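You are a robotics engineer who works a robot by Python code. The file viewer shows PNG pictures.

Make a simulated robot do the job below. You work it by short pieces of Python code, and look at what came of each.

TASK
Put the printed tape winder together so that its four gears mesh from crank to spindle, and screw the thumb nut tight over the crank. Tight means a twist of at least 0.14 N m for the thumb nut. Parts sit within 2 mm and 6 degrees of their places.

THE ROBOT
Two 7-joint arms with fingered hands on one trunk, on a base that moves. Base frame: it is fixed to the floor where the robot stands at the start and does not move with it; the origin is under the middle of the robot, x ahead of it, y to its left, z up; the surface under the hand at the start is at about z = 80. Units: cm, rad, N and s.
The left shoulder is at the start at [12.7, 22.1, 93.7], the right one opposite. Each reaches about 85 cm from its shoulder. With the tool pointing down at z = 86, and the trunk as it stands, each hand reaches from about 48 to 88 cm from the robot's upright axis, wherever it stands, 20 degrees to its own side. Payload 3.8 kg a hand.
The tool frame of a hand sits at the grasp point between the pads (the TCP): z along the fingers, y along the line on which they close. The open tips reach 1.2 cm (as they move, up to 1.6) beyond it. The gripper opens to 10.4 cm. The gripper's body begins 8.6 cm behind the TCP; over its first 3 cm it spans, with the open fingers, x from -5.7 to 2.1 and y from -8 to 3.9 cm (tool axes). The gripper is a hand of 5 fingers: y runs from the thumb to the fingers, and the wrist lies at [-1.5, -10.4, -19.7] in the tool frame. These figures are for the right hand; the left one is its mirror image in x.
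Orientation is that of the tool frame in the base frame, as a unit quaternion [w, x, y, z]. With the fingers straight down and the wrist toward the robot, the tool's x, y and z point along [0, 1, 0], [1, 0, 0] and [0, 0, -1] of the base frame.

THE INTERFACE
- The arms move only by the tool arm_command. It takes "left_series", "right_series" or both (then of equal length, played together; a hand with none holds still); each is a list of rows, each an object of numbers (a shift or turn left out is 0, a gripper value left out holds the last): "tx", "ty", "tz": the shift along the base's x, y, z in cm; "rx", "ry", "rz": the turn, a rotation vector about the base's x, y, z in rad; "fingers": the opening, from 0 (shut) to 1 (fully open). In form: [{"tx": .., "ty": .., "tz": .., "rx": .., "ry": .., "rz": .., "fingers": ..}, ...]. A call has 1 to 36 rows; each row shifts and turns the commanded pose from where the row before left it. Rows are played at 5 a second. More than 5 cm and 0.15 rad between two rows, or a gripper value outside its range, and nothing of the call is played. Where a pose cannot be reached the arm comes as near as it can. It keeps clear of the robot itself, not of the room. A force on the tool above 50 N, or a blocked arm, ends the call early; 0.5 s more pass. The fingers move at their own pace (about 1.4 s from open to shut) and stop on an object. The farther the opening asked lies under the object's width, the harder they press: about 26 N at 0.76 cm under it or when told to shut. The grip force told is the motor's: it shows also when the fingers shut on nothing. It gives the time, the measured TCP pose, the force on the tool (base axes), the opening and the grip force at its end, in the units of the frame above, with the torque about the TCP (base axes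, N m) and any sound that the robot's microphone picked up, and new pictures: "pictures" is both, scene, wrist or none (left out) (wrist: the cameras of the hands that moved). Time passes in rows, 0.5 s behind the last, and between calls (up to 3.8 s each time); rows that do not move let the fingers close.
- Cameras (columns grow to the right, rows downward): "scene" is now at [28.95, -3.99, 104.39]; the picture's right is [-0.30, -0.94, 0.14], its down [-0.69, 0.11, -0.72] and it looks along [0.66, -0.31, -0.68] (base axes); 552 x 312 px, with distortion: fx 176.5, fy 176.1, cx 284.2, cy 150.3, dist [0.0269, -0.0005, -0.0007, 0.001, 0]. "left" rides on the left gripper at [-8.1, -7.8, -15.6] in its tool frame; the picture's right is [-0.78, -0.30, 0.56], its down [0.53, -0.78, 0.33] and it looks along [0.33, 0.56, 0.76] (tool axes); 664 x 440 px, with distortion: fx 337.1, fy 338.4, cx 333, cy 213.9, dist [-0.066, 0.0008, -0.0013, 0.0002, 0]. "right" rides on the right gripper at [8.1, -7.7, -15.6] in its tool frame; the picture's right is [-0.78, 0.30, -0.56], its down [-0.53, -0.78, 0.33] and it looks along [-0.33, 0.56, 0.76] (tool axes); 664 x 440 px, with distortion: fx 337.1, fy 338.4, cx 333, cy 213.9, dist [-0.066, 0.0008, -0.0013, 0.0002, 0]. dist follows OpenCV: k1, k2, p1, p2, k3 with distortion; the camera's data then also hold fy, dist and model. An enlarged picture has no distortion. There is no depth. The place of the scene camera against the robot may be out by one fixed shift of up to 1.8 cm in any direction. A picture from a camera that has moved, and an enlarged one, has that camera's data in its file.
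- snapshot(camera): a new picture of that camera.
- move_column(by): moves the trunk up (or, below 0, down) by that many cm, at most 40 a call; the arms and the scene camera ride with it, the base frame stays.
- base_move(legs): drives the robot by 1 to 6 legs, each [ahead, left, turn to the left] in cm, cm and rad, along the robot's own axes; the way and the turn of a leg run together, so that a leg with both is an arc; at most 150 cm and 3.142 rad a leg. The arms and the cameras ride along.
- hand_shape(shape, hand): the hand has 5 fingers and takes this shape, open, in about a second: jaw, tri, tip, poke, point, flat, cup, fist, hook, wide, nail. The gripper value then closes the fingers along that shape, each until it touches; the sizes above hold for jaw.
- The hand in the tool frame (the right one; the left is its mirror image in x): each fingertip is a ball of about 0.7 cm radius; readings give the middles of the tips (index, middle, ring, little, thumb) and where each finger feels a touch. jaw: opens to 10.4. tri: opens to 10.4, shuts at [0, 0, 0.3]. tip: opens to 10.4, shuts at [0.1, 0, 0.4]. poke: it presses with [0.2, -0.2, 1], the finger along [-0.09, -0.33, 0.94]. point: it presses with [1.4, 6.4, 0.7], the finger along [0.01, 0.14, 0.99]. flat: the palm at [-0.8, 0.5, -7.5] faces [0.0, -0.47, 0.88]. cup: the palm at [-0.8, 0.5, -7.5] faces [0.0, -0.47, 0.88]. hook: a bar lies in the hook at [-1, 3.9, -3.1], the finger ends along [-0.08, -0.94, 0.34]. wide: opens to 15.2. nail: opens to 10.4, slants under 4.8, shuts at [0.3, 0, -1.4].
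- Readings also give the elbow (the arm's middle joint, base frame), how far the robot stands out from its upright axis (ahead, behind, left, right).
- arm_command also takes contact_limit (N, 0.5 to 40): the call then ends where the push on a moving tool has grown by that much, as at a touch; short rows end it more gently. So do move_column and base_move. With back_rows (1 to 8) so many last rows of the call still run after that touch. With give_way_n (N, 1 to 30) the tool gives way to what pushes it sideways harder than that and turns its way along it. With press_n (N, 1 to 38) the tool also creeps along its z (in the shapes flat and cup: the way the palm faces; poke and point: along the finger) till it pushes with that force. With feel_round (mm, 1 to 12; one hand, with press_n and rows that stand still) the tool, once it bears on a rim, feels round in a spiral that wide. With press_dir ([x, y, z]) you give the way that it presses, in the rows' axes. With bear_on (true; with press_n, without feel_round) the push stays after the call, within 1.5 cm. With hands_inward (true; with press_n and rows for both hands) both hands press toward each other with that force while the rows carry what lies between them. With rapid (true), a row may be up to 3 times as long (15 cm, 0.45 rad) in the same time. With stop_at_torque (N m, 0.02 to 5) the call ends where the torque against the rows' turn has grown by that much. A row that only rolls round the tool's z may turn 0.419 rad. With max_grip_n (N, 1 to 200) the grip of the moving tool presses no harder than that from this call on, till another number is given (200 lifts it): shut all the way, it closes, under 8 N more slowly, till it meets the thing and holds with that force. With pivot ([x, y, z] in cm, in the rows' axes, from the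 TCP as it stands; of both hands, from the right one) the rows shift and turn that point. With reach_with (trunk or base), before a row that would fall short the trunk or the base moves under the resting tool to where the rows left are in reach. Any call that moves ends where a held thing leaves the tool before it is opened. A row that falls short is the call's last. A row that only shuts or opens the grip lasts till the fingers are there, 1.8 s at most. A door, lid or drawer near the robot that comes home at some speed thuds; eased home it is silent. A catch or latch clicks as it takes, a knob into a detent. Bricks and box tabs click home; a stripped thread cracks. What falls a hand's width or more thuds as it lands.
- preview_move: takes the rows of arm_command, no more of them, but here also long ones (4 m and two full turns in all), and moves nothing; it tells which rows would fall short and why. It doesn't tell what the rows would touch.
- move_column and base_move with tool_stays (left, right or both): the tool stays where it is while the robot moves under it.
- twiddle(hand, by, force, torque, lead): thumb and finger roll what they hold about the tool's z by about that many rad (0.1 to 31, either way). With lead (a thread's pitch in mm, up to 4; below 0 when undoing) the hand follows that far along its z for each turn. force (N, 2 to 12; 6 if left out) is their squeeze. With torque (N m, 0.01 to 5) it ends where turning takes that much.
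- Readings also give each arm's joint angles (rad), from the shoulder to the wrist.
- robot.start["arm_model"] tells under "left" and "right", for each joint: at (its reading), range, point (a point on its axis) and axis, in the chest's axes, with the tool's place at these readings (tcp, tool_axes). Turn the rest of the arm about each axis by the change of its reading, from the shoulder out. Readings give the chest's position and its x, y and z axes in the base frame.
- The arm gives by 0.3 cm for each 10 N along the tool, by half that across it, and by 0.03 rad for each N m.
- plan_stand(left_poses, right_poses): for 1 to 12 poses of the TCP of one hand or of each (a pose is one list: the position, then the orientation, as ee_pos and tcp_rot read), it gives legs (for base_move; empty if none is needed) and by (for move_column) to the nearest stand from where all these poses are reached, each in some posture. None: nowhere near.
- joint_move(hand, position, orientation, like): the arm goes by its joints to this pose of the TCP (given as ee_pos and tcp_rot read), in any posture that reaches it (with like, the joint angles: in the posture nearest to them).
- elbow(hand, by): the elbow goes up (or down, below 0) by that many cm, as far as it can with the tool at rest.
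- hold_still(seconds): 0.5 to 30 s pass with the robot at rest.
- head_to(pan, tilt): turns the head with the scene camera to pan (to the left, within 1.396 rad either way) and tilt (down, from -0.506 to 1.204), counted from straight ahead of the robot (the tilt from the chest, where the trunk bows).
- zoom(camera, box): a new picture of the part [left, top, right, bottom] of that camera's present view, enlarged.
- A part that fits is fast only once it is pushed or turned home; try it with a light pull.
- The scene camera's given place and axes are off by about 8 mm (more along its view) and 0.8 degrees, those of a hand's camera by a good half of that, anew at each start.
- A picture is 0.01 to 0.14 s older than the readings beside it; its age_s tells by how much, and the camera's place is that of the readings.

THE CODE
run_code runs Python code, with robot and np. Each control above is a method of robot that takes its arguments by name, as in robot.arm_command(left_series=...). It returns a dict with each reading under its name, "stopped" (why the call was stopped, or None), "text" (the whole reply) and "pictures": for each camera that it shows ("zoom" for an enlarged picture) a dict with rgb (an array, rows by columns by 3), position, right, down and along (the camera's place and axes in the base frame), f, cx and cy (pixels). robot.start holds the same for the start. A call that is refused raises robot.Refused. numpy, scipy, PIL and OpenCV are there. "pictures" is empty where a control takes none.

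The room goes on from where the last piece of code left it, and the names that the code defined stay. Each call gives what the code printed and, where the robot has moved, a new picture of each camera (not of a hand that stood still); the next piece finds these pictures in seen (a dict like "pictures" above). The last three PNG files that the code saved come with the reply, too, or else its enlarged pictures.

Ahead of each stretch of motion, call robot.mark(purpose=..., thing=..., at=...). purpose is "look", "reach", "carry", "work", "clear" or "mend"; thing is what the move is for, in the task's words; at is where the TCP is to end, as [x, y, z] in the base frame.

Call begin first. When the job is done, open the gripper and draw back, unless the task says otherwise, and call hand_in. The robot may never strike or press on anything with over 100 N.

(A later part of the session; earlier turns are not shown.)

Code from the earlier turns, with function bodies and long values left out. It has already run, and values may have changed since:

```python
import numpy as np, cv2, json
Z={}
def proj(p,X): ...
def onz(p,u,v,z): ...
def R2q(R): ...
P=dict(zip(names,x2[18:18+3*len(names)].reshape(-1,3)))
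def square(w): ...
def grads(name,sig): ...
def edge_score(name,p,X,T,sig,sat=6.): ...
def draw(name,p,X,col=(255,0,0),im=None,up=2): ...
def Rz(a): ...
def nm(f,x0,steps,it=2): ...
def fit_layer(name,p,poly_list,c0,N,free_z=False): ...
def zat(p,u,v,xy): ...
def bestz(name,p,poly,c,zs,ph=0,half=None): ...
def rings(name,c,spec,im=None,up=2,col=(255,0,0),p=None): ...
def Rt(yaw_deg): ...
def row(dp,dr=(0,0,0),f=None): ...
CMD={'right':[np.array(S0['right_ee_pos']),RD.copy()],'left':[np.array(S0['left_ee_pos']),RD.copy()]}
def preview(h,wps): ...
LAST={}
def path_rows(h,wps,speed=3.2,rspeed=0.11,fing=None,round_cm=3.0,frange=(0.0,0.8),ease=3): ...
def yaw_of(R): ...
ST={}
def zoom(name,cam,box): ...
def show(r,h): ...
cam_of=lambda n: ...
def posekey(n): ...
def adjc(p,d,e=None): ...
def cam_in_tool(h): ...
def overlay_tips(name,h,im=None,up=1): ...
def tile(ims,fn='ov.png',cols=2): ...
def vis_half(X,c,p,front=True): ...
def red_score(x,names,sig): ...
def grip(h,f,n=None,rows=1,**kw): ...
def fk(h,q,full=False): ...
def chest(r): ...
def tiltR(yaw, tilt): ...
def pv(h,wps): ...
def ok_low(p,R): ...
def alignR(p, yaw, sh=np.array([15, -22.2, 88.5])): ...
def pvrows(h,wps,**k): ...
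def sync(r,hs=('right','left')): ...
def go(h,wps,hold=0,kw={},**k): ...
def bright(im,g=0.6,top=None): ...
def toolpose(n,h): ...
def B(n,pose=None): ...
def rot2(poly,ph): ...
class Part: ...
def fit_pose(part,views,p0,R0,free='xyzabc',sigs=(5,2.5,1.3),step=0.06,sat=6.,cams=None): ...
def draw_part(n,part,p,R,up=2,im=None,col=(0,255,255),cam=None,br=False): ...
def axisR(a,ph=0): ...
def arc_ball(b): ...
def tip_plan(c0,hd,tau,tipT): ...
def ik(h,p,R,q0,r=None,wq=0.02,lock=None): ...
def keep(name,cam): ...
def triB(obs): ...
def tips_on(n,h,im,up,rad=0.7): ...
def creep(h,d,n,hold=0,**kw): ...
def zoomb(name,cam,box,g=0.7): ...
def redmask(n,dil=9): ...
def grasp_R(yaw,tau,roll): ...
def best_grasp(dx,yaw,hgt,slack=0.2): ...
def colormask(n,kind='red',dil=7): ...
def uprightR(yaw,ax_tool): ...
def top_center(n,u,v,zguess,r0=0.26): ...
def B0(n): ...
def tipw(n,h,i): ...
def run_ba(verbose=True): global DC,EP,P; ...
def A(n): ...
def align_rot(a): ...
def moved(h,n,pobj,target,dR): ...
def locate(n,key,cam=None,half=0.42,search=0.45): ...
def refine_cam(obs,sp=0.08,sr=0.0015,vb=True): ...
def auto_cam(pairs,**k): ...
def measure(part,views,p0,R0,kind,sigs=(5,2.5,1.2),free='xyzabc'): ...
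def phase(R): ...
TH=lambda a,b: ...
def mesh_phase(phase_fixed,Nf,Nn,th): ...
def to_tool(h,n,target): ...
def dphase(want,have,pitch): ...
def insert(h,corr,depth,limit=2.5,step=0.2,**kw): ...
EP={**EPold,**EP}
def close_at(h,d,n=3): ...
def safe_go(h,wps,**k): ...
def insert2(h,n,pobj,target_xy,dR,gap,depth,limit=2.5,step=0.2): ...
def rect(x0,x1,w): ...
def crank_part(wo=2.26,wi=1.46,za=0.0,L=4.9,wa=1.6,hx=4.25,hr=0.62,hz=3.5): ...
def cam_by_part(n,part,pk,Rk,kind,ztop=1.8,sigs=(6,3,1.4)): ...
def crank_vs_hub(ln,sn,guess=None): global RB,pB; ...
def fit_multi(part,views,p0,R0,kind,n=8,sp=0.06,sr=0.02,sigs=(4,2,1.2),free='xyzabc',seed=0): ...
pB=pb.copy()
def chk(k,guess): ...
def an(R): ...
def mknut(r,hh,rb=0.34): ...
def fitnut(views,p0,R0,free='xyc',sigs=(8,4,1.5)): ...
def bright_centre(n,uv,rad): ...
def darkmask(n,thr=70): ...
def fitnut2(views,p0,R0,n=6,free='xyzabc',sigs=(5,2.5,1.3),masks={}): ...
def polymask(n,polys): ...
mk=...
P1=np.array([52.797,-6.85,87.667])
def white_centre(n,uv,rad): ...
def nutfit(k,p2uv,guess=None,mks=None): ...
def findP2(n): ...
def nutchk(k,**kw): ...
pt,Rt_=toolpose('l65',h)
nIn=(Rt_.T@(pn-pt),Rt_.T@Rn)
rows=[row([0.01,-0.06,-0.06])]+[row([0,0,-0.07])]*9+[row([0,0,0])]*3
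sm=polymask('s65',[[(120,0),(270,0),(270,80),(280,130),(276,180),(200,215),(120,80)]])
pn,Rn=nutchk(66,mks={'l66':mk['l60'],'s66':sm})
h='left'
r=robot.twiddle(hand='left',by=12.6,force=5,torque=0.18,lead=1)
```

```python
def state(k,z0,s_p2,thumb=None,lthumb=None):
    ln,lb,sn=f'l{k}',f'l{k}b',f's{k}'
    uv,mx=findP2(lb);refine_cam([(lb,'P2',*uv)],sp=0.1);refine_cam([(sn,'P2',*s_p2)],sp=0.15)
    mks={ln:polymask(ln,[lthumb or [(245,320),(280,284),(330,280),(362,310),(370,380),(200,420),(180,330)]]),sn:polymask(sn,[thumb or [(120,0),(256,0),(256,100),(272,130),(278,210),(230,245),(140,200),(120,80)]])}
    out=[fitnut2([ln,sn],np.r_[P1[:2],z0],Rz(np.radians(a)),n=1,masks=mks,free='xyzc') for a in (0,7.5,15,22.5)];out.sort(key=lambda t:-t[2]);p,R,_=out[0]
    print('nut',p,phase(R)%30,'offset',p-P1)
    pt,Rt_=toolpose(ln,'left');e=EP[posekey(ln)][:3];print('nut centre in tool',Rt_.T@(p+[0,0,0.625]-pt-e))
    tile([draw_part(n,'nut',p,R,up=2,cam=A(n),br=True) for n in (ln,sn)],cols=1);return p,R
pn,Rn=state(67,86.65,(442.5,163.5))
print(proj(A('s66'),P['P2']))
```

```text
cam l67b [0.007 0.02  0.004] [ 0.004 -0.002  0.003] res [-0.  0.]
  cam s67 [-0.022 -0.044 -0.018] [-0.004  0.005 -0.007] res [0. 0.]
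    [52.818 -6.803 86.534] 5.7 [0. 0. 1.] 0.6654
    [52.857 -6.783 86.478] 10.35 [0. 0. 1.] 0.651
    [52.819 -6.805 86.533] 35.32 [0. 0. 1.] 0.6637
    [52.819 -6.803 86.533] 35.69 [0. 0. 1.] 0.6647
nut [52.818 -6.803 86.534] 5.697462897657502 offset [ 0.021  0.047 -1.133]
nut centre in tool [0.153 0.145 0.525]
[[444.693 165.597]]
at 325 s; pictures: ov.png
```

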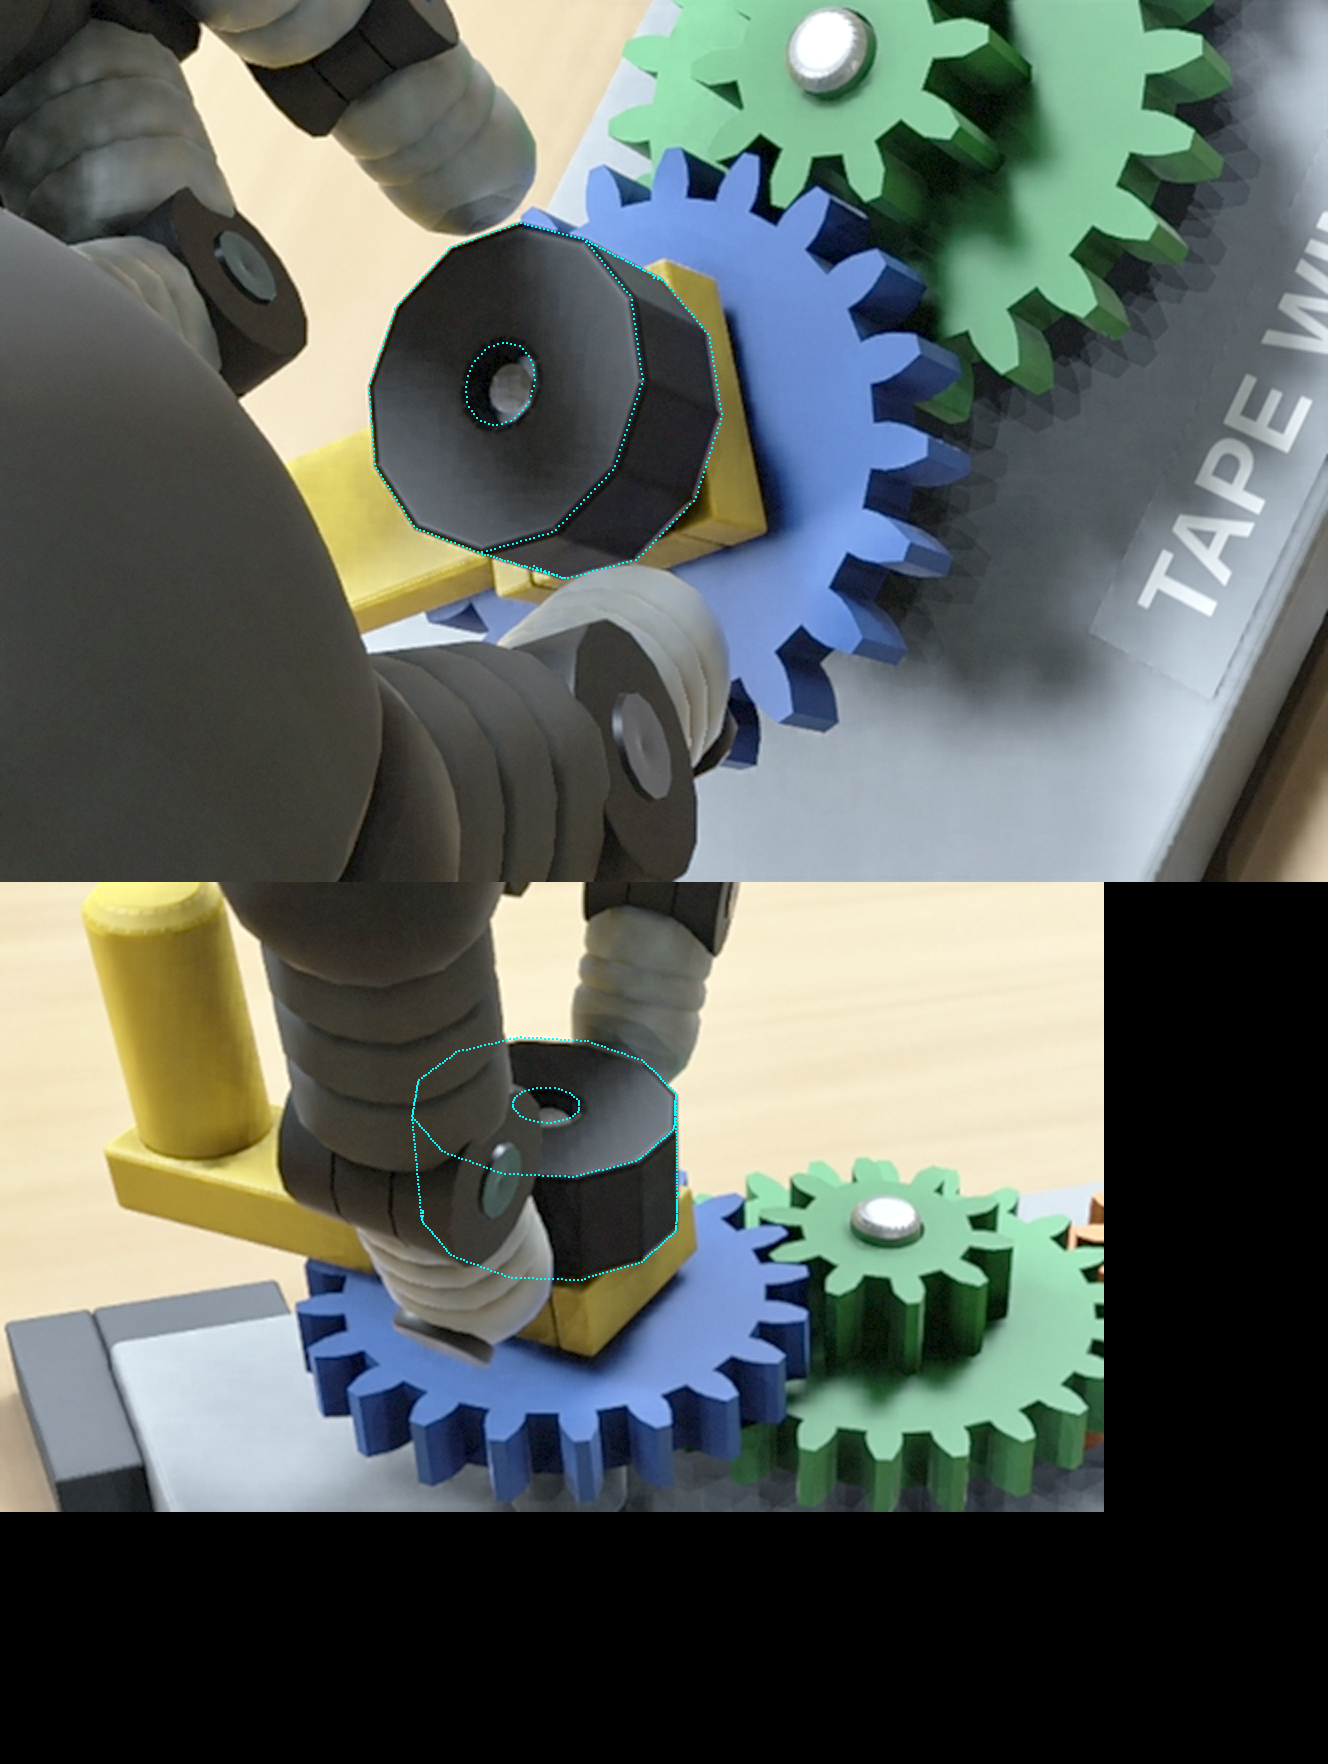

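```python
h='left'
pt,Rt_=toolpose('l67',h);d=Rt_@np.array([0.13,0.10,0.04])
robot.mark(purpose='work',thing='thumb nut',at=[52.72,-6.8,87.5])
r=robot.arm_command(left_series=[row(d,f=0.345)],max_grip_n=200);CMD[h][0]=CMD[h][0]+d;show(r,h)
r=robot.twiddle(hand='left',by=17,force=8,torque=0.2,lead=1)
print('\n'.join(l for l in r['text'].split('\n') if not l.startswith('right_')));sync(r,(h,));show(r,h)
zoom('l68b','left',[365,155,455,255]);zoom('l68','left',[280,215,440,345]);zoom('s68','scene',[216,96,256,136])
```

```text
t 326.0 stopped None | pos [52.83, -6.8, 87.49] cmd [52.678 -6.758 87.674] yaw -26.1/-26.1 z [ 0.033 -0.019 -0.999] F [-0.1, -1.0, 0.2] T [-0.01, 0.0, -0.02] w 3.68 grip 0.0
   tips [[-0.05, 2.44, 0.38], [0.8, -0.23, -4.71], [2.44, -0.73, -5.5], [3.62, -0.83, -6.17], [0.07, -2.6, 0.31]] q [2.066, 0.379, -1.248, 1.852, 1.15, -1.51, 0.976] {}
clock: 389.6
left_ee_pos: [53.25, -6.51, 88.77]
left_tcp_rot: [0.016, 0.622, 0.783, 0.006]
left_wrist_force: [-2.0, -1.4, -0.6]
left_mean force: [-0.08, -1.26, 0.6]
left_ft_torque: [-0.03, 0.11, -0.04]
left_gripper_width: 0.13
left_grip_force: 19.0
left_shape: tip
left_fingertips: [[-0.21, 0.6, 0.4], [0.83, -0.28, -5.88], [2.49, -0.59, -6.63], [3.72, -0.56, -7.05], [0.19, -1.6, 0.25]]
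left_touch: [[0.16, 0.8, 1.18], -, -, -, [0.26, -1.85, 1.15]]
left_joint angles: [2.169, 0.173, -1.316, 1.696, 1.073, -1.901, 1.595]
left_elbow: [39.18, 24.09, 99.34]
trunk travel left (down, up): [-4.9, 40.7]
robot x, y, heading: [-1.83, -0.29, 0.001]
stands out: [67.3, 33.6, 30.2, 53.7]
chest position: [6.95, 0.0, 95.13]
chest axes: [[0.9088, 0.0001, -0.4172], [0.0, 1.0, 0.0003], [0.4172, -0.0002, 0.9088]]
head pan, tilt: [-0.339, 0.351]
fingers rolled: 11.153
strokes: 17
stopped: the grip shut on nothing
t 389.6 stopped the grip shut on nothing | pos [53.25, -6.51, 88.77] cmd [53.25 -6.51 88.77] yaw 13.1/13.1 z [ 0.033 -0.011 -0.999] F [-2.0, -1.4, -0.6] T [-0.03, 0.11, -0.04] w 0.13 grip 19.0
   tips [[-0.21, 0.6, 0.4], [0.83, -0.28, -5.88], [2.49, -0.59, -6.63], [3.72, -0.56, -7.05], [0.19, -1.6, 0.25]] q [2.169, 0.173, -1.316, 1.696, 1.073, -1.901, 1.595] {'left_mean force': [-0.08, -1.26, 0.6], 'left_touch': [[0.16, 0.8, 1.18], None, None, None, [0.26, -1.85, 1.15]], 'right_mean force': [0.25, -0.01, -0.17]}
at 390 s; pictures: scene, left, l68b.png, l68.png, s68.png
```

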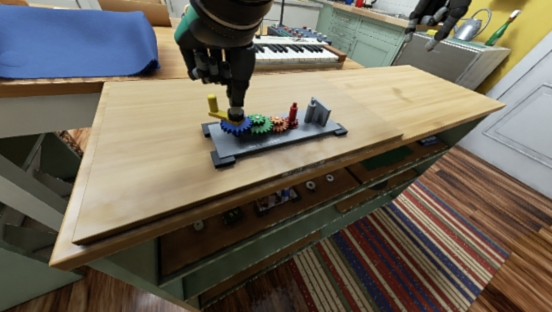

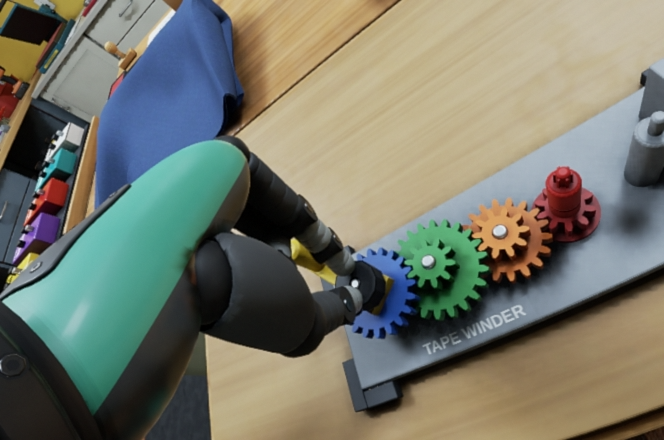

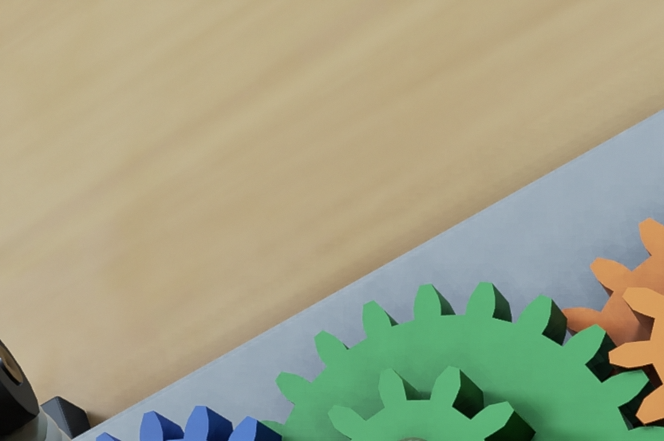

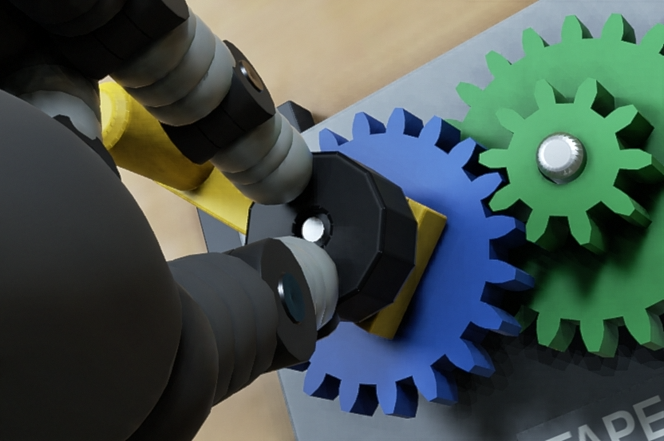

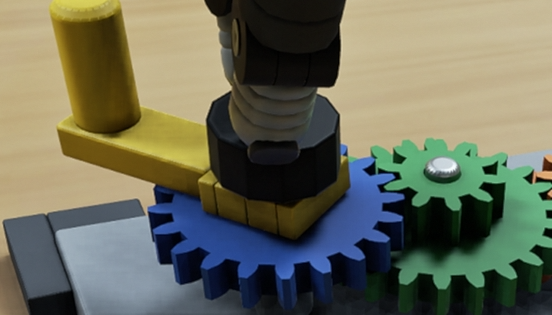

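```python
h='left'
zoom('l68c','left',[395,195,525,295])
n='l68c';cam=B(n);ims=[]
for k in ('P2','P3'):
    uv=proj(cam,P[k])[0];u0,v0=int(uv[0])-45,int(uv[1])-45
    crop=cv2.resize(Z[n]['rgb'][v0:v0+90,u0:u0+90],None,fx=6,fy=6,interpolation=cv2.INTER_CUBIC)
    cv2.drawMarker(crop,(int((uv[0]-u0+.5)*6),int((uv[1]-v0+.5)*6)),(255,0,0),cv2.MARKER_CROSS,14,1);ims.append(crop);print(k,uv,u0,v0)
tile(ims)
am=robot.start['arm_model']['left'];print([j['range'] for j in am['joints']] if 'joints' in am else am)
```

```text
P2 [184.126 293.248] 139 248
P3 [503.24  163.292] 458 118
{'at': [2.23664, 0.52342, -0.94475, 1.72142, 1.25332, -2.0101, 1.01526], 'range': [[-1.15192, 2.96706], [-0.40143, 2.56563], [-2.56563, 2.56563], [0.03491, 2.51327], [-2.86234, 2.86234], [-2.00713, 2.00713], [-3.00197, 3.00197]], 'point': [[3.95, 15.21, 0.01], [3.95, 22.11, 0.01], [9.92, 26.49, 4.7], [23.71, 34.64, 17.75], [24.15, 27.72, 26.16], [20.91, 10.57, 40.05], [25.74, 10.57, 37.42]], 'axis': [[0.0, -1.0, 0.0], [-0.618, 0.0, 0.7861], [-0.6809, -0.4999, -0.5353], [0.7311, -0.5075, -0.456], [0.1454, 0.7689, -0.6226], [-0.4051, -0.5278, -0.7465], [-0.8788, -0.0004, 0.4772]], 'slides': [False, False, False, False, False, False, False], 'tcp': [38.59, 9.08, 26.43], 'tool_axes': [[-0.0006, 1.0, -0.0002], [0.91, 0.0007, 0.4146], [0.4146, 0.0, -0.91]]}
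at 390 s; pictures: l68c.png, ov.png
```

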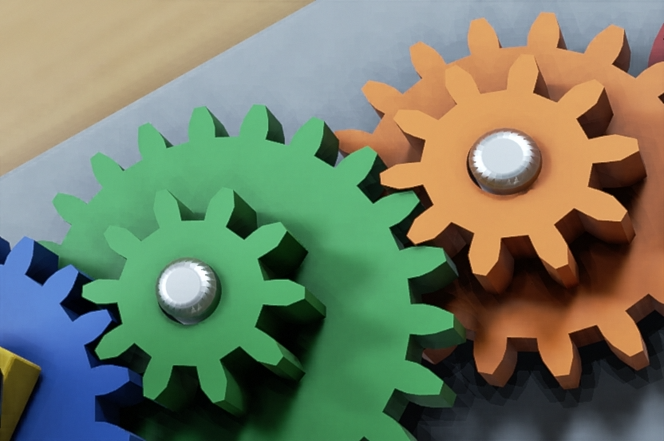

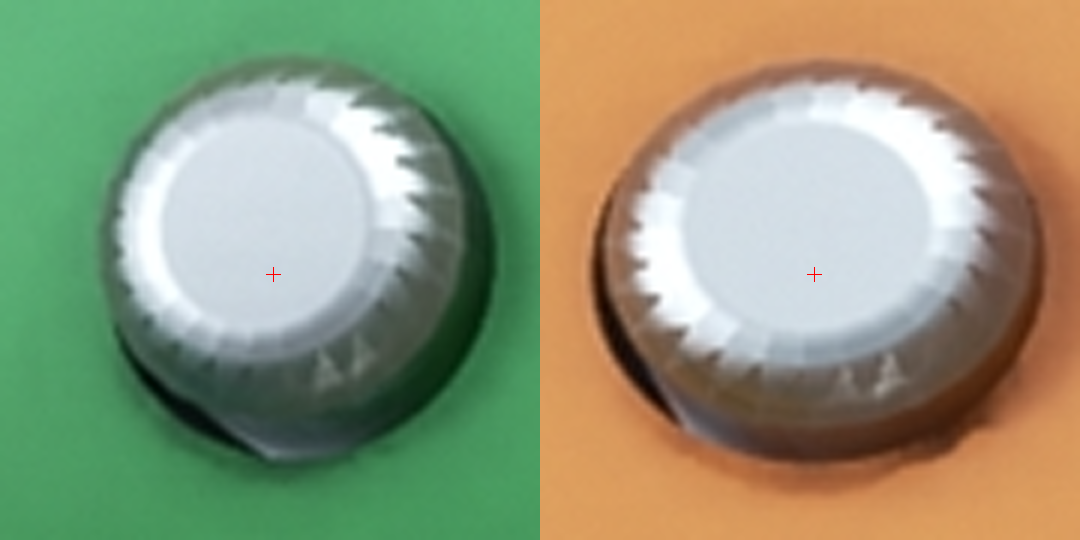

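```python
h='left'
refine_cam([('l68c','P2',139+264/6-.5,248+224/6-.5)],sp=0.1);refine_cam([('s68','P2',441.5,163.5)],sp=0.15)
mks={'l68':polymask('l68',[[(200,130),(300,110),(316,160),(305,195),(275,210),(240,205)],[(230,235),(290,232),(335,255),(342,310),(320,345),(230,380)]]),'s68':polymask('s68',[[(215,0),(340,0),(335,85),(318,100),(315,145),(300,168),(248,168),(228,120),(228,95)]])}
out=[fitnut2(['l68','s68'],np.r_[P1[:2],86.45],Rz(np.radians(a)),n=1,masks=mks,free='xyzc') for a in (0,7.5,15,22.5)];out.sort(key=lambda t:-t[2]);pn,Rn,_=out[0]
print('nut',pn,phase(Rn)%30,'offset',pn-P1)
pb,Rb,_=fit_multi('blue',['l68','s68'],pB,Rz(np.radians(35)),'blue',n=4,sp=0.03,sr=0.01)
pc,Rcr,_=fit_multi('crank',['l68','s68'],pB+[0,0,0.9],Rz(np.radians(53)),'yellow',n=6,sigs=(6,3,1.3))
print('crank - blue',pc-pb,'tilt',np.degrees(np.arccos(Rcr[2,2])))
ims=[]
for n in ('l68','s68'):
    im=draw_part(n,'nut',pn,Rn,up=2,cam=A(n),br=True);ims.append(draw_part(n,'crank',pc,Rcr,up=2,im=im,col=(255,0,0),cam=A(n)))
tile(ims,cols=1)
print(toolpose('l68',h)[0],EP[posekey('l68')][:3])
```

```text
cam l68c [-0.097  0.012 -0.022] [0.001 0.018 0.005] res [0.  0.1]
  cam s68 [-0.02  -0.059 -0.011] [-0.005  0.004 -0.009] res [0.1 0. ]
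    [52.804 -6.819 86.452] 0.62 [0. 0. 1.] 0.7035
    [52.808 -6.818 86.451] 1.73 [0. 0. 1.] 0.6981
    [52.803 -6.819 86.452] 30.59 [0. 0. 1.] 0.7039
    [52.803 -6.819 86.452] 30.6 [0. 0. 1.] 0.7041
nut [52.803 -6.819 86.452] 0.599950589612618 offset [ 0.006  0.031 -1.215]
    [52.772 -6.857 84.734] 32.48 [0.013 0.033 0.999] 0.6927
    [52.772 -6.857 84.734] 32.48 [0.013 0.033 0.999] 0.6927
    [52.772 -6.857 84.734] 32.48 [0.013 0.033 0.999] 0.6927
    [52.772 -6.857 84.734] 32.48 [0.013 0.033 0.999] 0.6927
    [52.789 -6.861 85.592] 51.1 [0.042 0.057 0.997] 0.6773
    [52.779 -6.859 85.572] 51.15 [0.049 0.048 0.998] 0.6759
    [52.78  -6.859 85.572] 51.14 [0.048 0.048 0.998] 0.6747
    [52.777 -6.858 85.57 ] 51.13 [0.05  0.047 0.998] 0.6744
crank - blue [ 0.018 -0.005  0.859] tilt 4.06035827999976
[53.292 -6.57  88.71 ] [-0.097  0.012 -0.022]
at 390 s; pictures: ov.png
```

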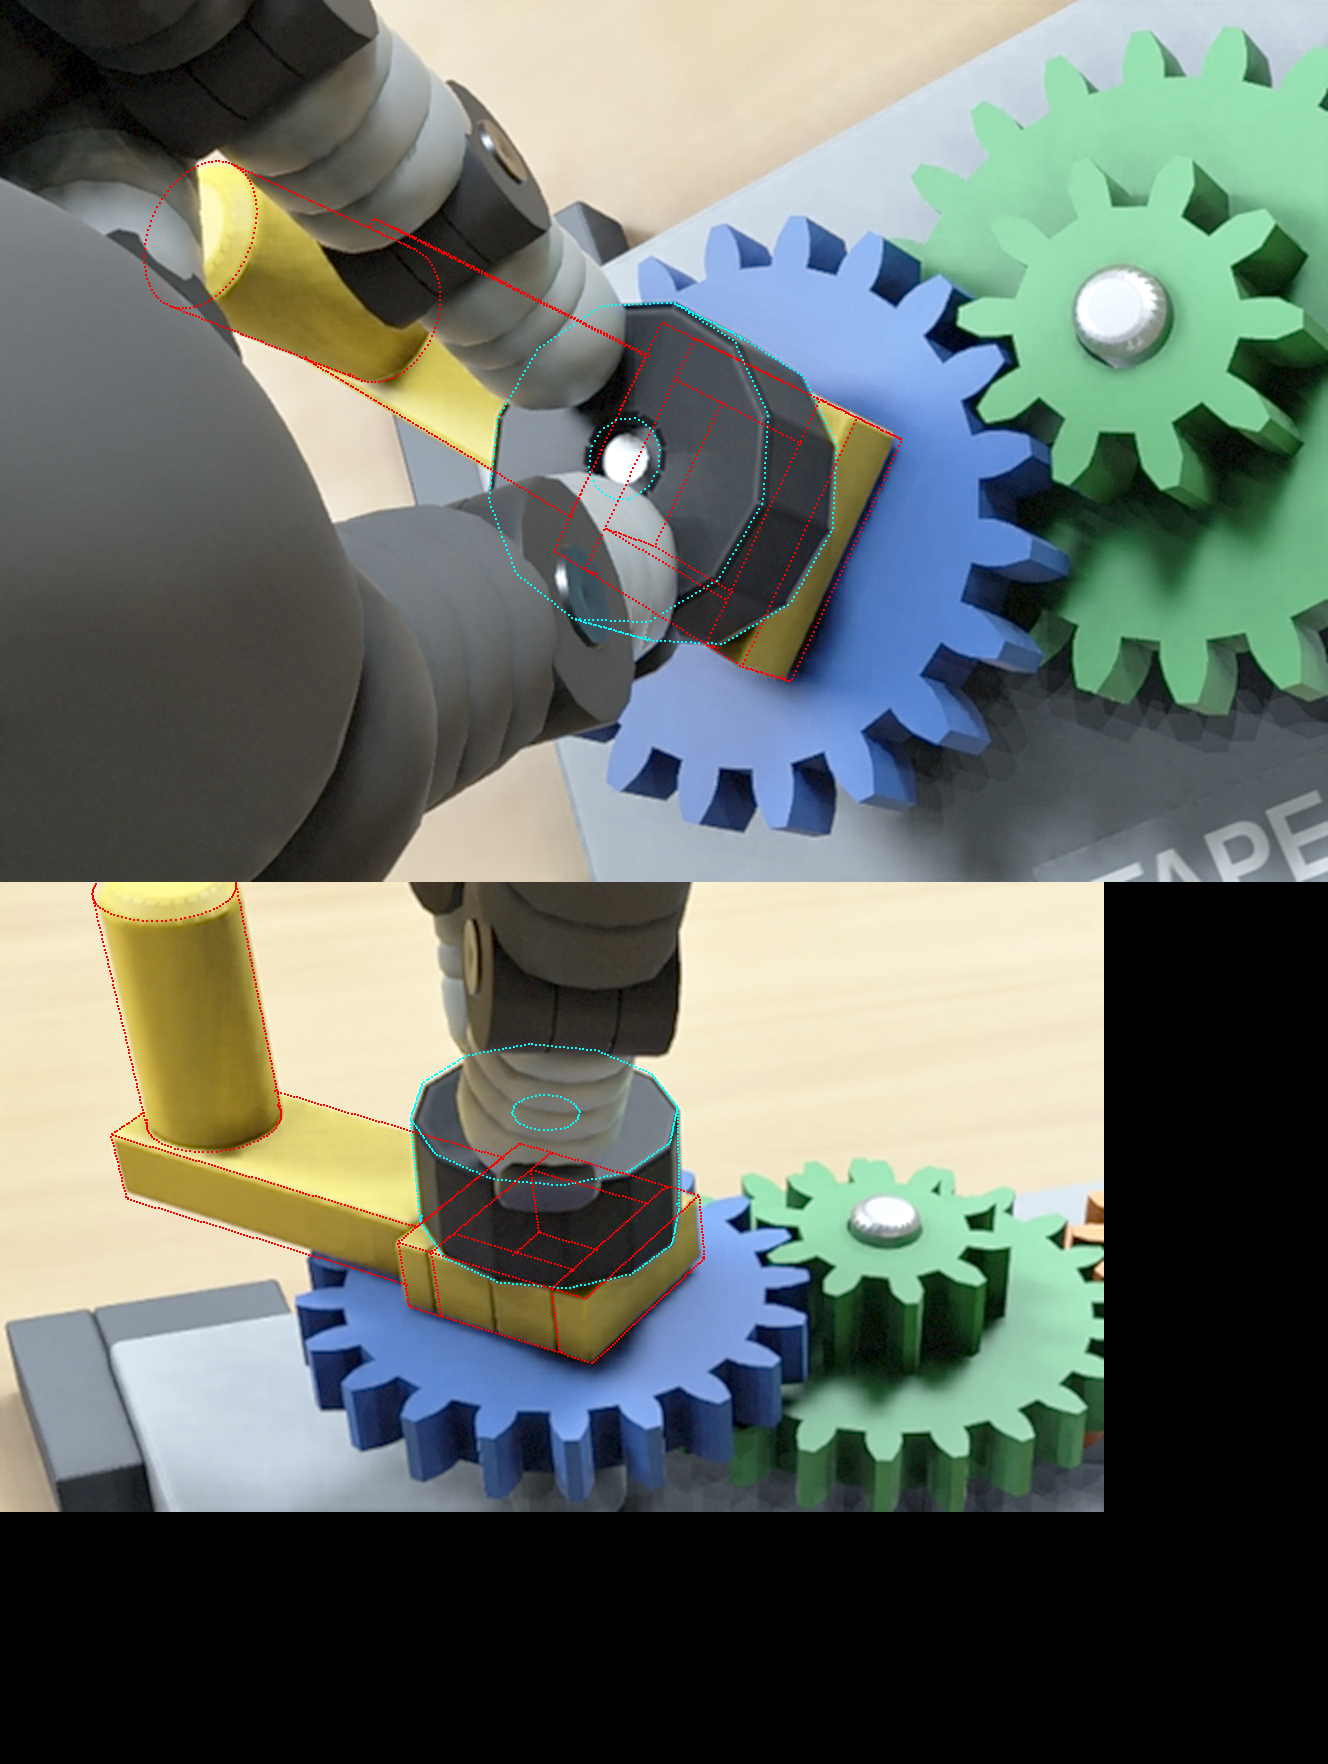

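```python
h='left'
def Rtilt(yaw,t=1.5):
    R=Rt(yaw);return align_rot(np.array([0,0,1.])+np.radians(t)*R[:,1])@R
Rg=Rtilt(-14.4);print(Rg[:,2])
e=EP[posekey('l68')][:3];pt,_=toolpose('l68',h)
ctr=np.array([52.80,-6.83,87.08]);tgt=ctr-Rg@np.array([0.0,0.05,0.29])
tc=CMD[h][0]+(tgt-(pt+e));print(tgt,tc)
hov=np.r_[tc[:2],CMD[h][0][2]+0.1]
rows,pe,Re=path_rows(h,[(hov,Rg)],speed=1,rspeed=0.12,ease=2)
rows=[row([0,0,0.15],f=0.38),row([0,0,0])]+rows;pe=pe+[0,0,0.15]
print(robot.preview_move(left_series=rows)['text'].split('\n')[0],len(rows))
robot.mark(purpose='mend',thing='thumb nut',at=[float(x) for x in tgt])
r=robot.arm_command(left_series=rows,contact_limit=6)
if r['stopped']: sync(r,(h,))
else: CMD[h]=[pe,Re]
show(r,h)
zoom('l69b','left',[365,165,455,265]);zoom('l69','left',[280,215,440,345]);zoom('s69','scene',[216,96,256,136])
```

```text
[ 0.025 -0.007 -1.   ]
[52.744 -6.816 87.369] [52.799 -6.767 87.45 ]
every row is in reach 7
t 391.5 stopped None | pos [52.85, -6.71, 88.79] cmd [52.799 -6.767 89.02 ] yaw -14.4/-14.4 z [ 0.028 -0.006 -1.   ] F [0.2, 0.2, 0.0] T [-0.02, 0.02, 0.01] w 3.95 grip 0.1
   tips [[0.0, 2.72, 0.36], [0.76, -0.3, -4.74], [2.59, -0.68, -5.6], [3.68, -0.8, -6.25], [-0.06, -2.83, 0.26]] q [2.154, 0.323, -1.293, 1.808, 1.154, -1.616, 1.178] {}
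at 392 s; pictures: scene, left, l69b.png, l69.png, s69.png
```

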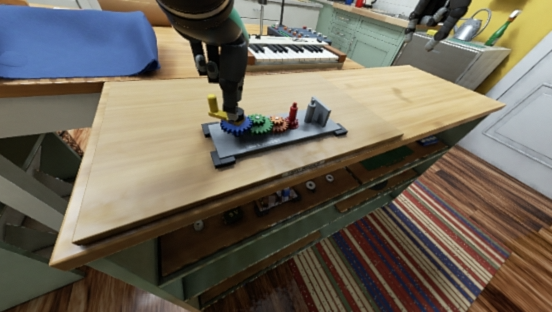

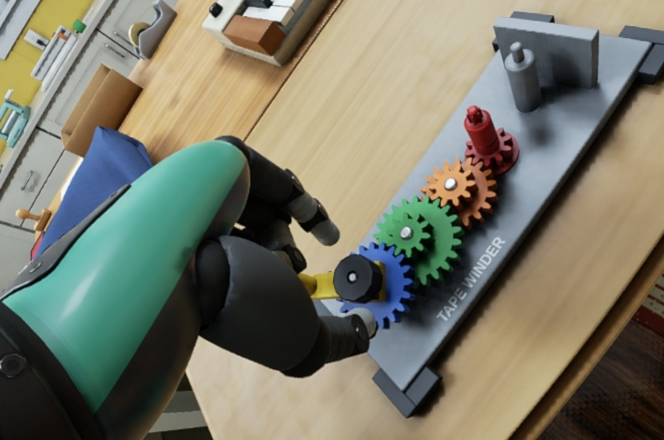

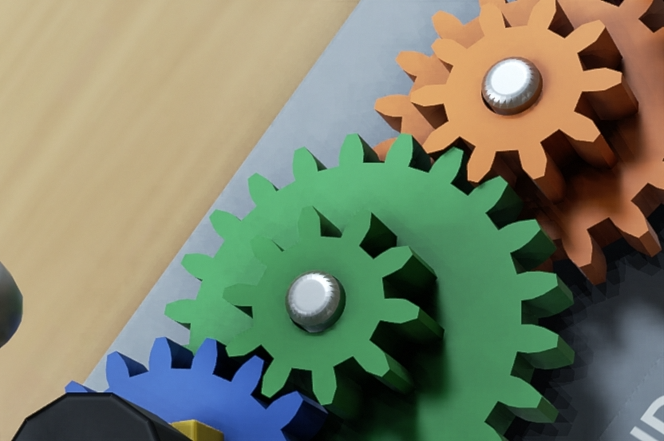

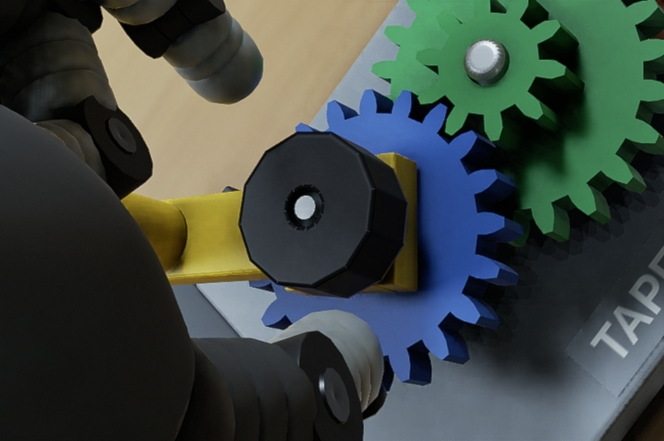

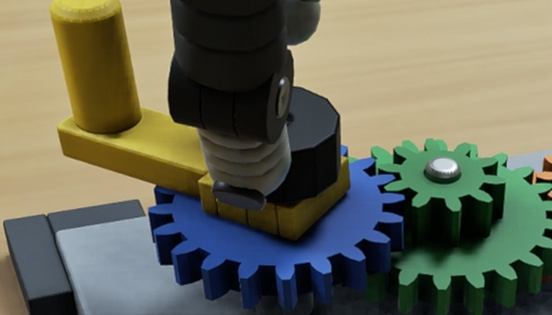

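```python
h='left'
def nut_in_tool(n,ph=None,thumb=None):
    EP.pop(posekey(n),None)
    m={n:polymask(n,[thumb])} if thumb else {}
    pt,Rt_=toolpose(n,h)
    out=[fitnut2([n],np.array([52.8,-6.83,86.452]),Rz(np.radians(a)),n=1,masks=m,free='xyc',sigs=(8,4,1.4)) for a in ((0,7.5,15,22.5) if ph is None else (ph,))];out.sort(key=lambda t:-t[2]);p,R,_=out[0]
    v=Rt_.T@(p+[0,0,0.625]-pt);print('nut',p,'phase',phase(R)%30,'in tool',v);return p,R,v
p,R,v=nut_in_tool('l69',ph=0.6)
pt,Rt_=toolpose('l69',h);d=Rt_@(v-np.array([0.0,0.05,0.29]));print(d)
tc=CMD[h][0]+d
robot.mark(purpose='reach',thing='thumb nut',at=[float(x) for x in pt+d])
r=safe_go(h,[(tc,CMD[h][1])],speed=0.5,ease=2,hold=1,kw=dict(contact_limit=3))
zoom('l70','left',[280,215,440,345]);zoom('s70','scene',[216,96,256,136])
p,R,v=nut_in_tool('l70',ph=0.6)
```

```text
[52.925 -6.801 86.452] 1.01 [0. 0. 1.] 0.7234
nut [52.925 -6.801 86.452] phase 1.0115629481304176 in tool [-0.042  0.055  1.82 ]
[ 0.038 -0.05  -1.529]
t 393.0 stopped None | pos [52.94, -6.65, 87.36] cmd [52.837 -6.817 87.491] yaw -14.2/-14.4 z [ 0.028 -0.006 -1.   ] F [-0.3, 0.3, -0.4] T [-0.02, -0.01, 0.01] w 3.95 grip 0.1
   tips [[0.0, 2.72, 0.36], [0.76, -0.3, -4.74], [2.59, -0.68, -5.6], [3.68, -0.8, -6.25], [-0.06, -2.83, 0.26]] q [2.157, 0.335, -1.328, 1.831, 1.148, -1.59, 1.204] {}
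    [52.9   -6.766 86.452] -0.0 [0. 0. 1.] 0.6962
nut [52.9   -6.766 86.452] phase 29.996259169890596 in tool [-0.022  0.033  0.29 ]
at 393 s; pictures: scene, left, l70.png, s70.png
```

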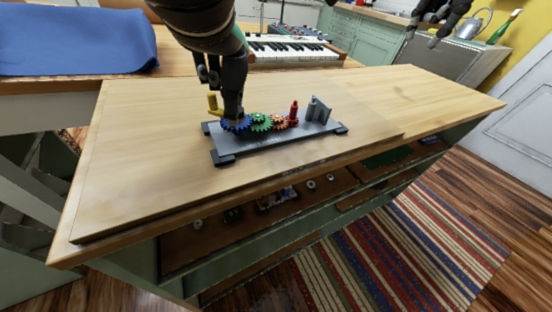

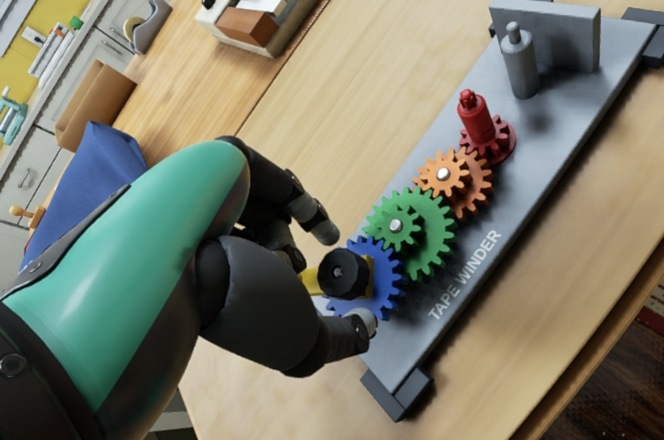

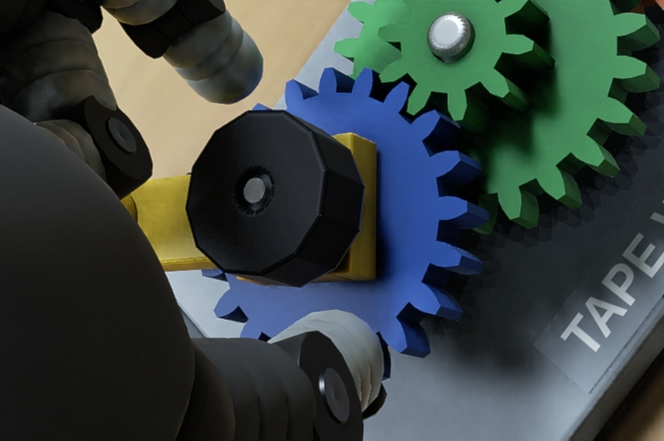

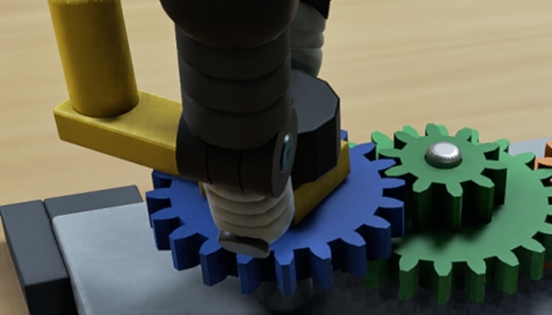

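```python
h='left'
robot.mark(purpose='work',thing='thumb nut',at=[float(x) for x in LAST['any']['left_ee_pos']])
r=grip(h,0.0,18,rows=3)
zoom('l71','left',[280,215,440,345]);zoom('s71','scene',[216,96,256,136])
rows=[row([0,0,0],[0,0,-0.05])]*18
print(robot.preview_move(left_series=rows)['text'].split('\n')[0])
```

```text
t 394.9 stopped None | pos [52.96, -6.65, 87.33] cmd [52.837 -6.817 87.491] yaw -14.2/-14.4 z [ 0.028 -0.006 -1.   ] F [0.3, -0.5, -0.1] T [0.0, 0.0, -0.02] w 1.97 grip 17.9
   tips [[0.03, 1.63, 0.36], [0.79, -0.34, -5.5], [2.57, -0.76, -6.28], [3.6, -0.69, -6.84], [0.03, -1.8, 0.34]] q [2.157, 0.335, -1.328, 1.833, 1.147, -1.59, 1.204] {'left_mean force': [0.43, -0.09, -0.1], 'left_touch': [[-0.06, 1.34, 0.4], None, None, None, [-0.09, -1.34, 0.29]], 'right_mean force': [0.02, 0.02, -0.05]}
every row is in reach
at 395 s; pictures: scene, left, l71.png, s71.png
```

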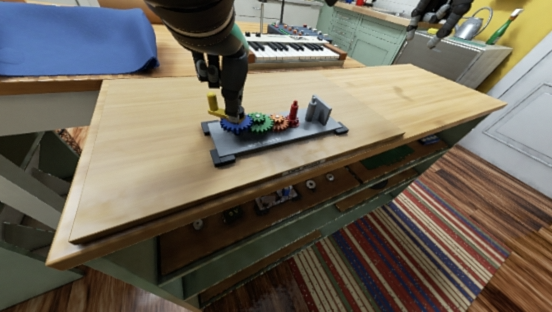

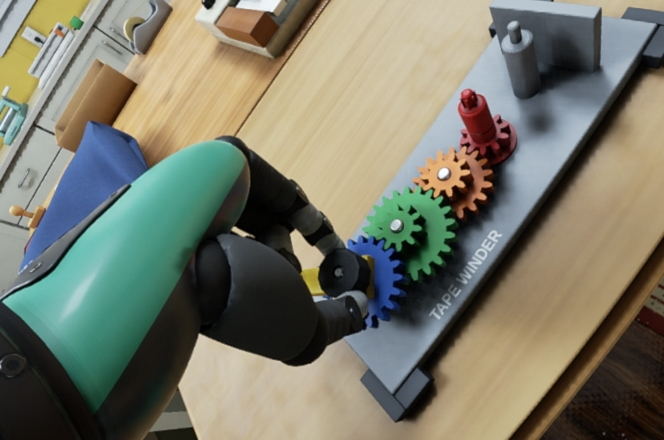

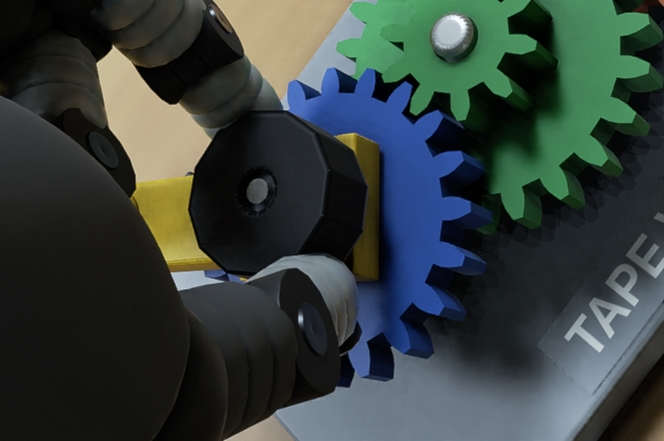

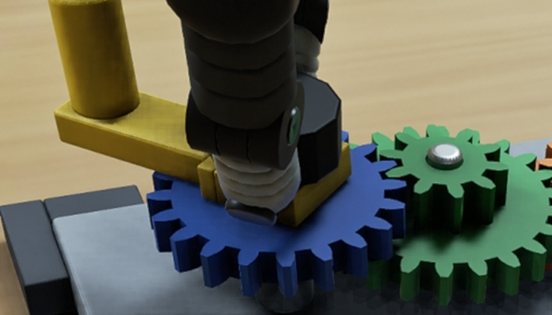

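```python
h='left'
rows=[row([0,0,0],[0,0,-0.035])]*24
r=robot.arm_command(left_series=rows,stop_at_torque=0.18)
if r['stopped']: sync(r,(h,))
else: CMD[h][1]=Rz(-0.035*24)@CMD[h][1]
show(r,h);print('\n'.join(l for l in r['text'].split('\n') if not l.startswith('right_')))
zoom('l72','left',[280,215,440,345]);zoom('s72','scene',[216,96,256,136])
p,R,v=nut_in_tool('l72',thumb=[(245,285),(280,248),(320,245),(356,262),(370,330),(200,400),(180,290)])
```

```text
t 400.2 stopped stopped in row 20 (left hand): the held thing left the tool; the commanded pose is now the measured one | pos [52.36, -6.92, 87.63] cmd [52.36 -6.92 87.63] yaw -51.7/-51.7 z [ 0.014 -0.027 -1.   ] F [-2.0, 1.2, 0.4] T [0.0, 0.03, 0.04] w 0.0 grip 10.7
   tips [[-0.26, -0.59, -0.03], [0.87, -0.35, -5.31], [2.55, -0.58, -6.13], [3.63, -0.67, -6.68], [0.45, -0.18, 0.15]] q [2.028, 0.443, -1.208, 1.796, 1.388, -1.318, 0.459] {}
clock: 400.2
left_ee_pos: [52.36, -6.92, 87.63]
left_tcp_rot: [0.015, 0.945, 0.328, 0.002]
left_wrist_force: [-2.0, 1.2, 0.4]
left_ft_torque: [0.0, 0.03, 0.04]
left_gripper_width: 0.0
left_grip_force: 10.7
left_shape: tip
left_fingertips: [[-0.26, -0.59, -0.03], [0.87, -0.35, -5.31], [2.55, -0.58, -6.13], [3.63, -0.67, -6.68], [0.45, -0.18, 0.15]]
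left_joint angles: [2.028, 0.443, -1.208, 1.796, 1.388, -1.318, 0.459]
left_elbow: [38.27, 32.25, 95.49]
left joints allow a turn about the tool's z of: [1.92, -2.269]
trunk travel left (down, up): [-4.9, 40.8]
robot x, y, heading: [-1.82, -0.28, 0.001]
stands out: [67.2, 33.6, 39.0, 53.7]
chest position: [6.94, 0.04, 95.13]
chest axes: [[0.9087, 0.0002, -0.4174], [-0.0002, 1.0, -0.0001], [0.4174, 0.0002, 0.9087]]
head pan, tilt: [-0.339, 0.351]
stopped in row 20 (left hand): the held thing left the tool; the commanded pose is now the measured one
    [53.109 -6.729 86.452] -12.93 [0. 0. 1.] 0.2457
    [53.357 -7.103 86.452] -18.47 [0. 0. 1.] 0.2504
    [53.297 -6.979 86.452] -7.34 [0. 0. 1.] 0.2656
    [53.155 -6.757 86.452] 18.01 [0. 0. 1.] 0.2374
nut [53.297 -6.979 86.452] phase 22.65821289120689 in tool [0.712 0.579 0.621]
at 400 s; pictures: scene, left, l72.png, s72.png
```

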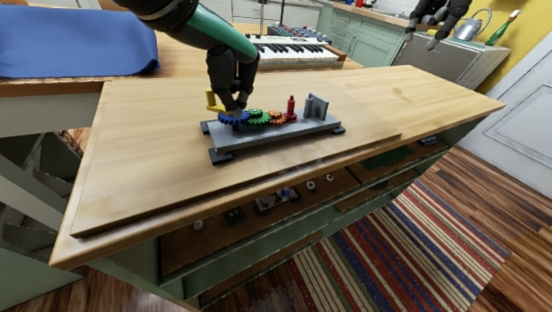

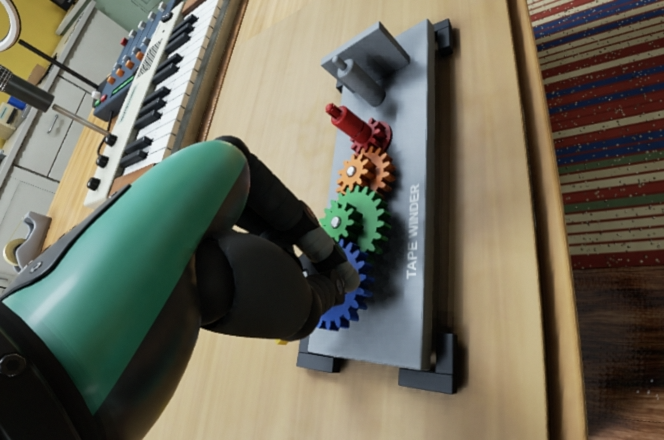

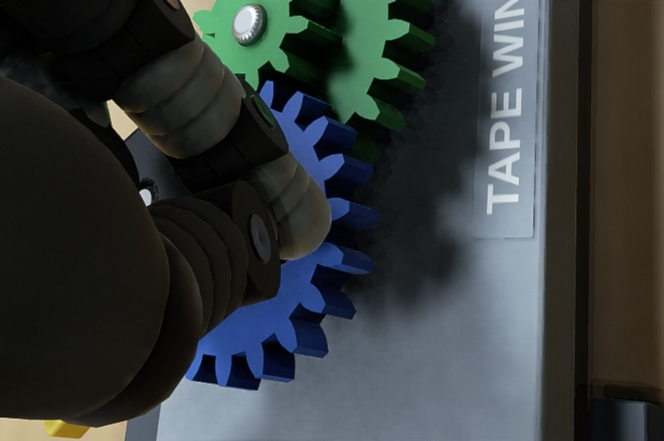

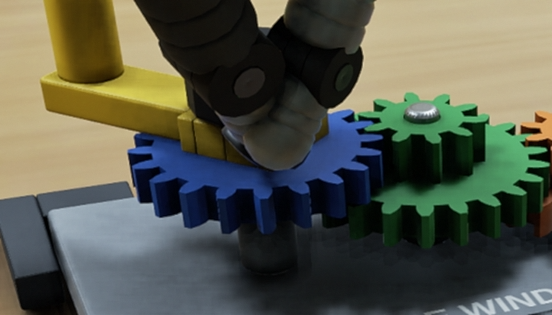

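```python
zoom('s72w','scene',[190,80,355,175]);zoom('l72w','left',[280,290,480,420]);zoom('l72x','left',[300,5,480,135])
```

```text
at 400 s; pictures: s72w.png, l72w.png, l72x.png
```

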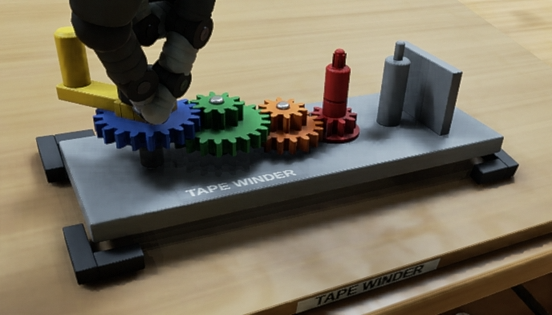

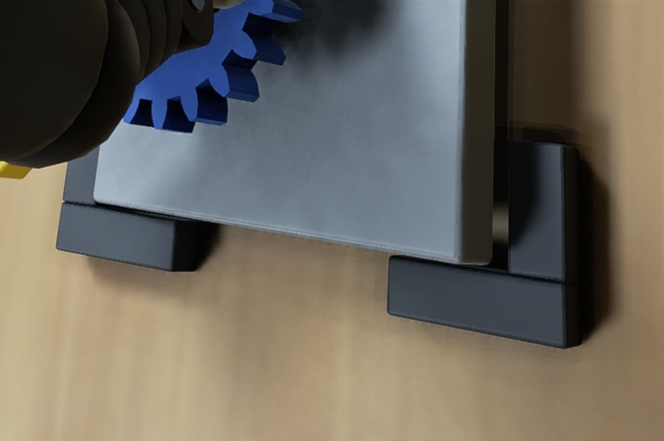

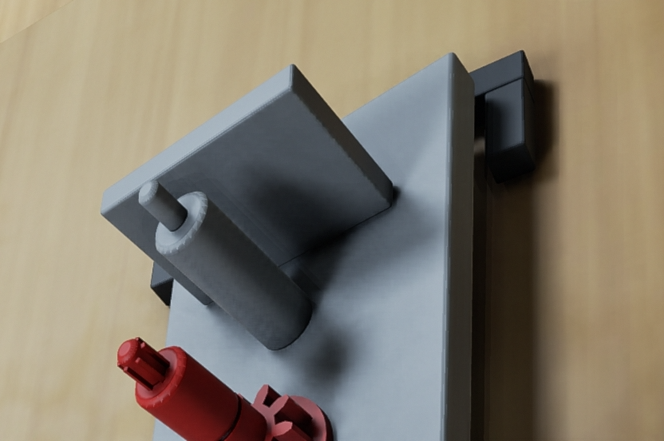

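```python
X2,r2=triB([('l72',247,21),('s72',421,107.5)]);print('P2',X2,r2,X2-P['P2'])
X5,r5=triB([('l72x',148,189),('s72w',400,42)]);print('pin',X5,r5,X5-np.array([55.65,-22.18,87.77]))
Xs,rs=triB([('l72x',130,349),('s72w',340,51)]);print('spindle top',Xs,rs)
# plate corners (top face): rear-left, front-left, front-right
for nm_,o in (('rear-left',[('l72w',95,199),('s72w',55,139)]),('front-left',[('l72w',460,262),('s72w',88,225)]),('front-right',[('l72x',452,53),('s72w',503,136)])):
    print(nm_,*triB(o))
print('flat rear-left',onz(B('s67'),56,229,82.57))
pt,Rt_=toolpose('l72','left')
for t in ST['l72']['left_fingertips']: print(Rt_@np.array(t)+pt)
print('stud top ray',onz(B('l72'),146,197,88.5),onz(B('l72'),146,197,88.3))
```

```text
P2 [ 54.421 -10.132  86.689] [0.01, 0.01] [0.925 0.413 0.877]
pin [ 56.817 -21.637  88.549] [0.02, 0.02] [1.167 0.543 0.779]
spindle top [ 56.03  -17.494  88.441] [0.02, 0.02]
rear-left [56.796 -1.66  82.893] [0.12, 0.12]
front-left [48.432 -3.159 83.9  ] [0.06, 0.06]
front-right [ 52.914 -28.596  83.91 ] [0.06, 0.06]
flat rear-left [56.39  -1.902 82.57 ]
[51.8   -6.646 87.696]
[52.755 -5.992 92.976]
[53.919 -4.75  93.78 ]
[54.703 -3.995 94.322]
[52.614 -6.532 87.525]
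stud top ray [54.054 -6.487 88.5  ] [54.229 -6.501 88.3  ]
at 400 s; pictures: none, as the robot has not moved
```

```python
zoom('s72L','scene',[190,112,250,172]);zoom('s72R','scene',[305,105,360,145]);zoom('l72L','left',[380,315,475,405])
```

```text
at 400 s; pictures: s72L.png, s72R.png, l72L.png
```

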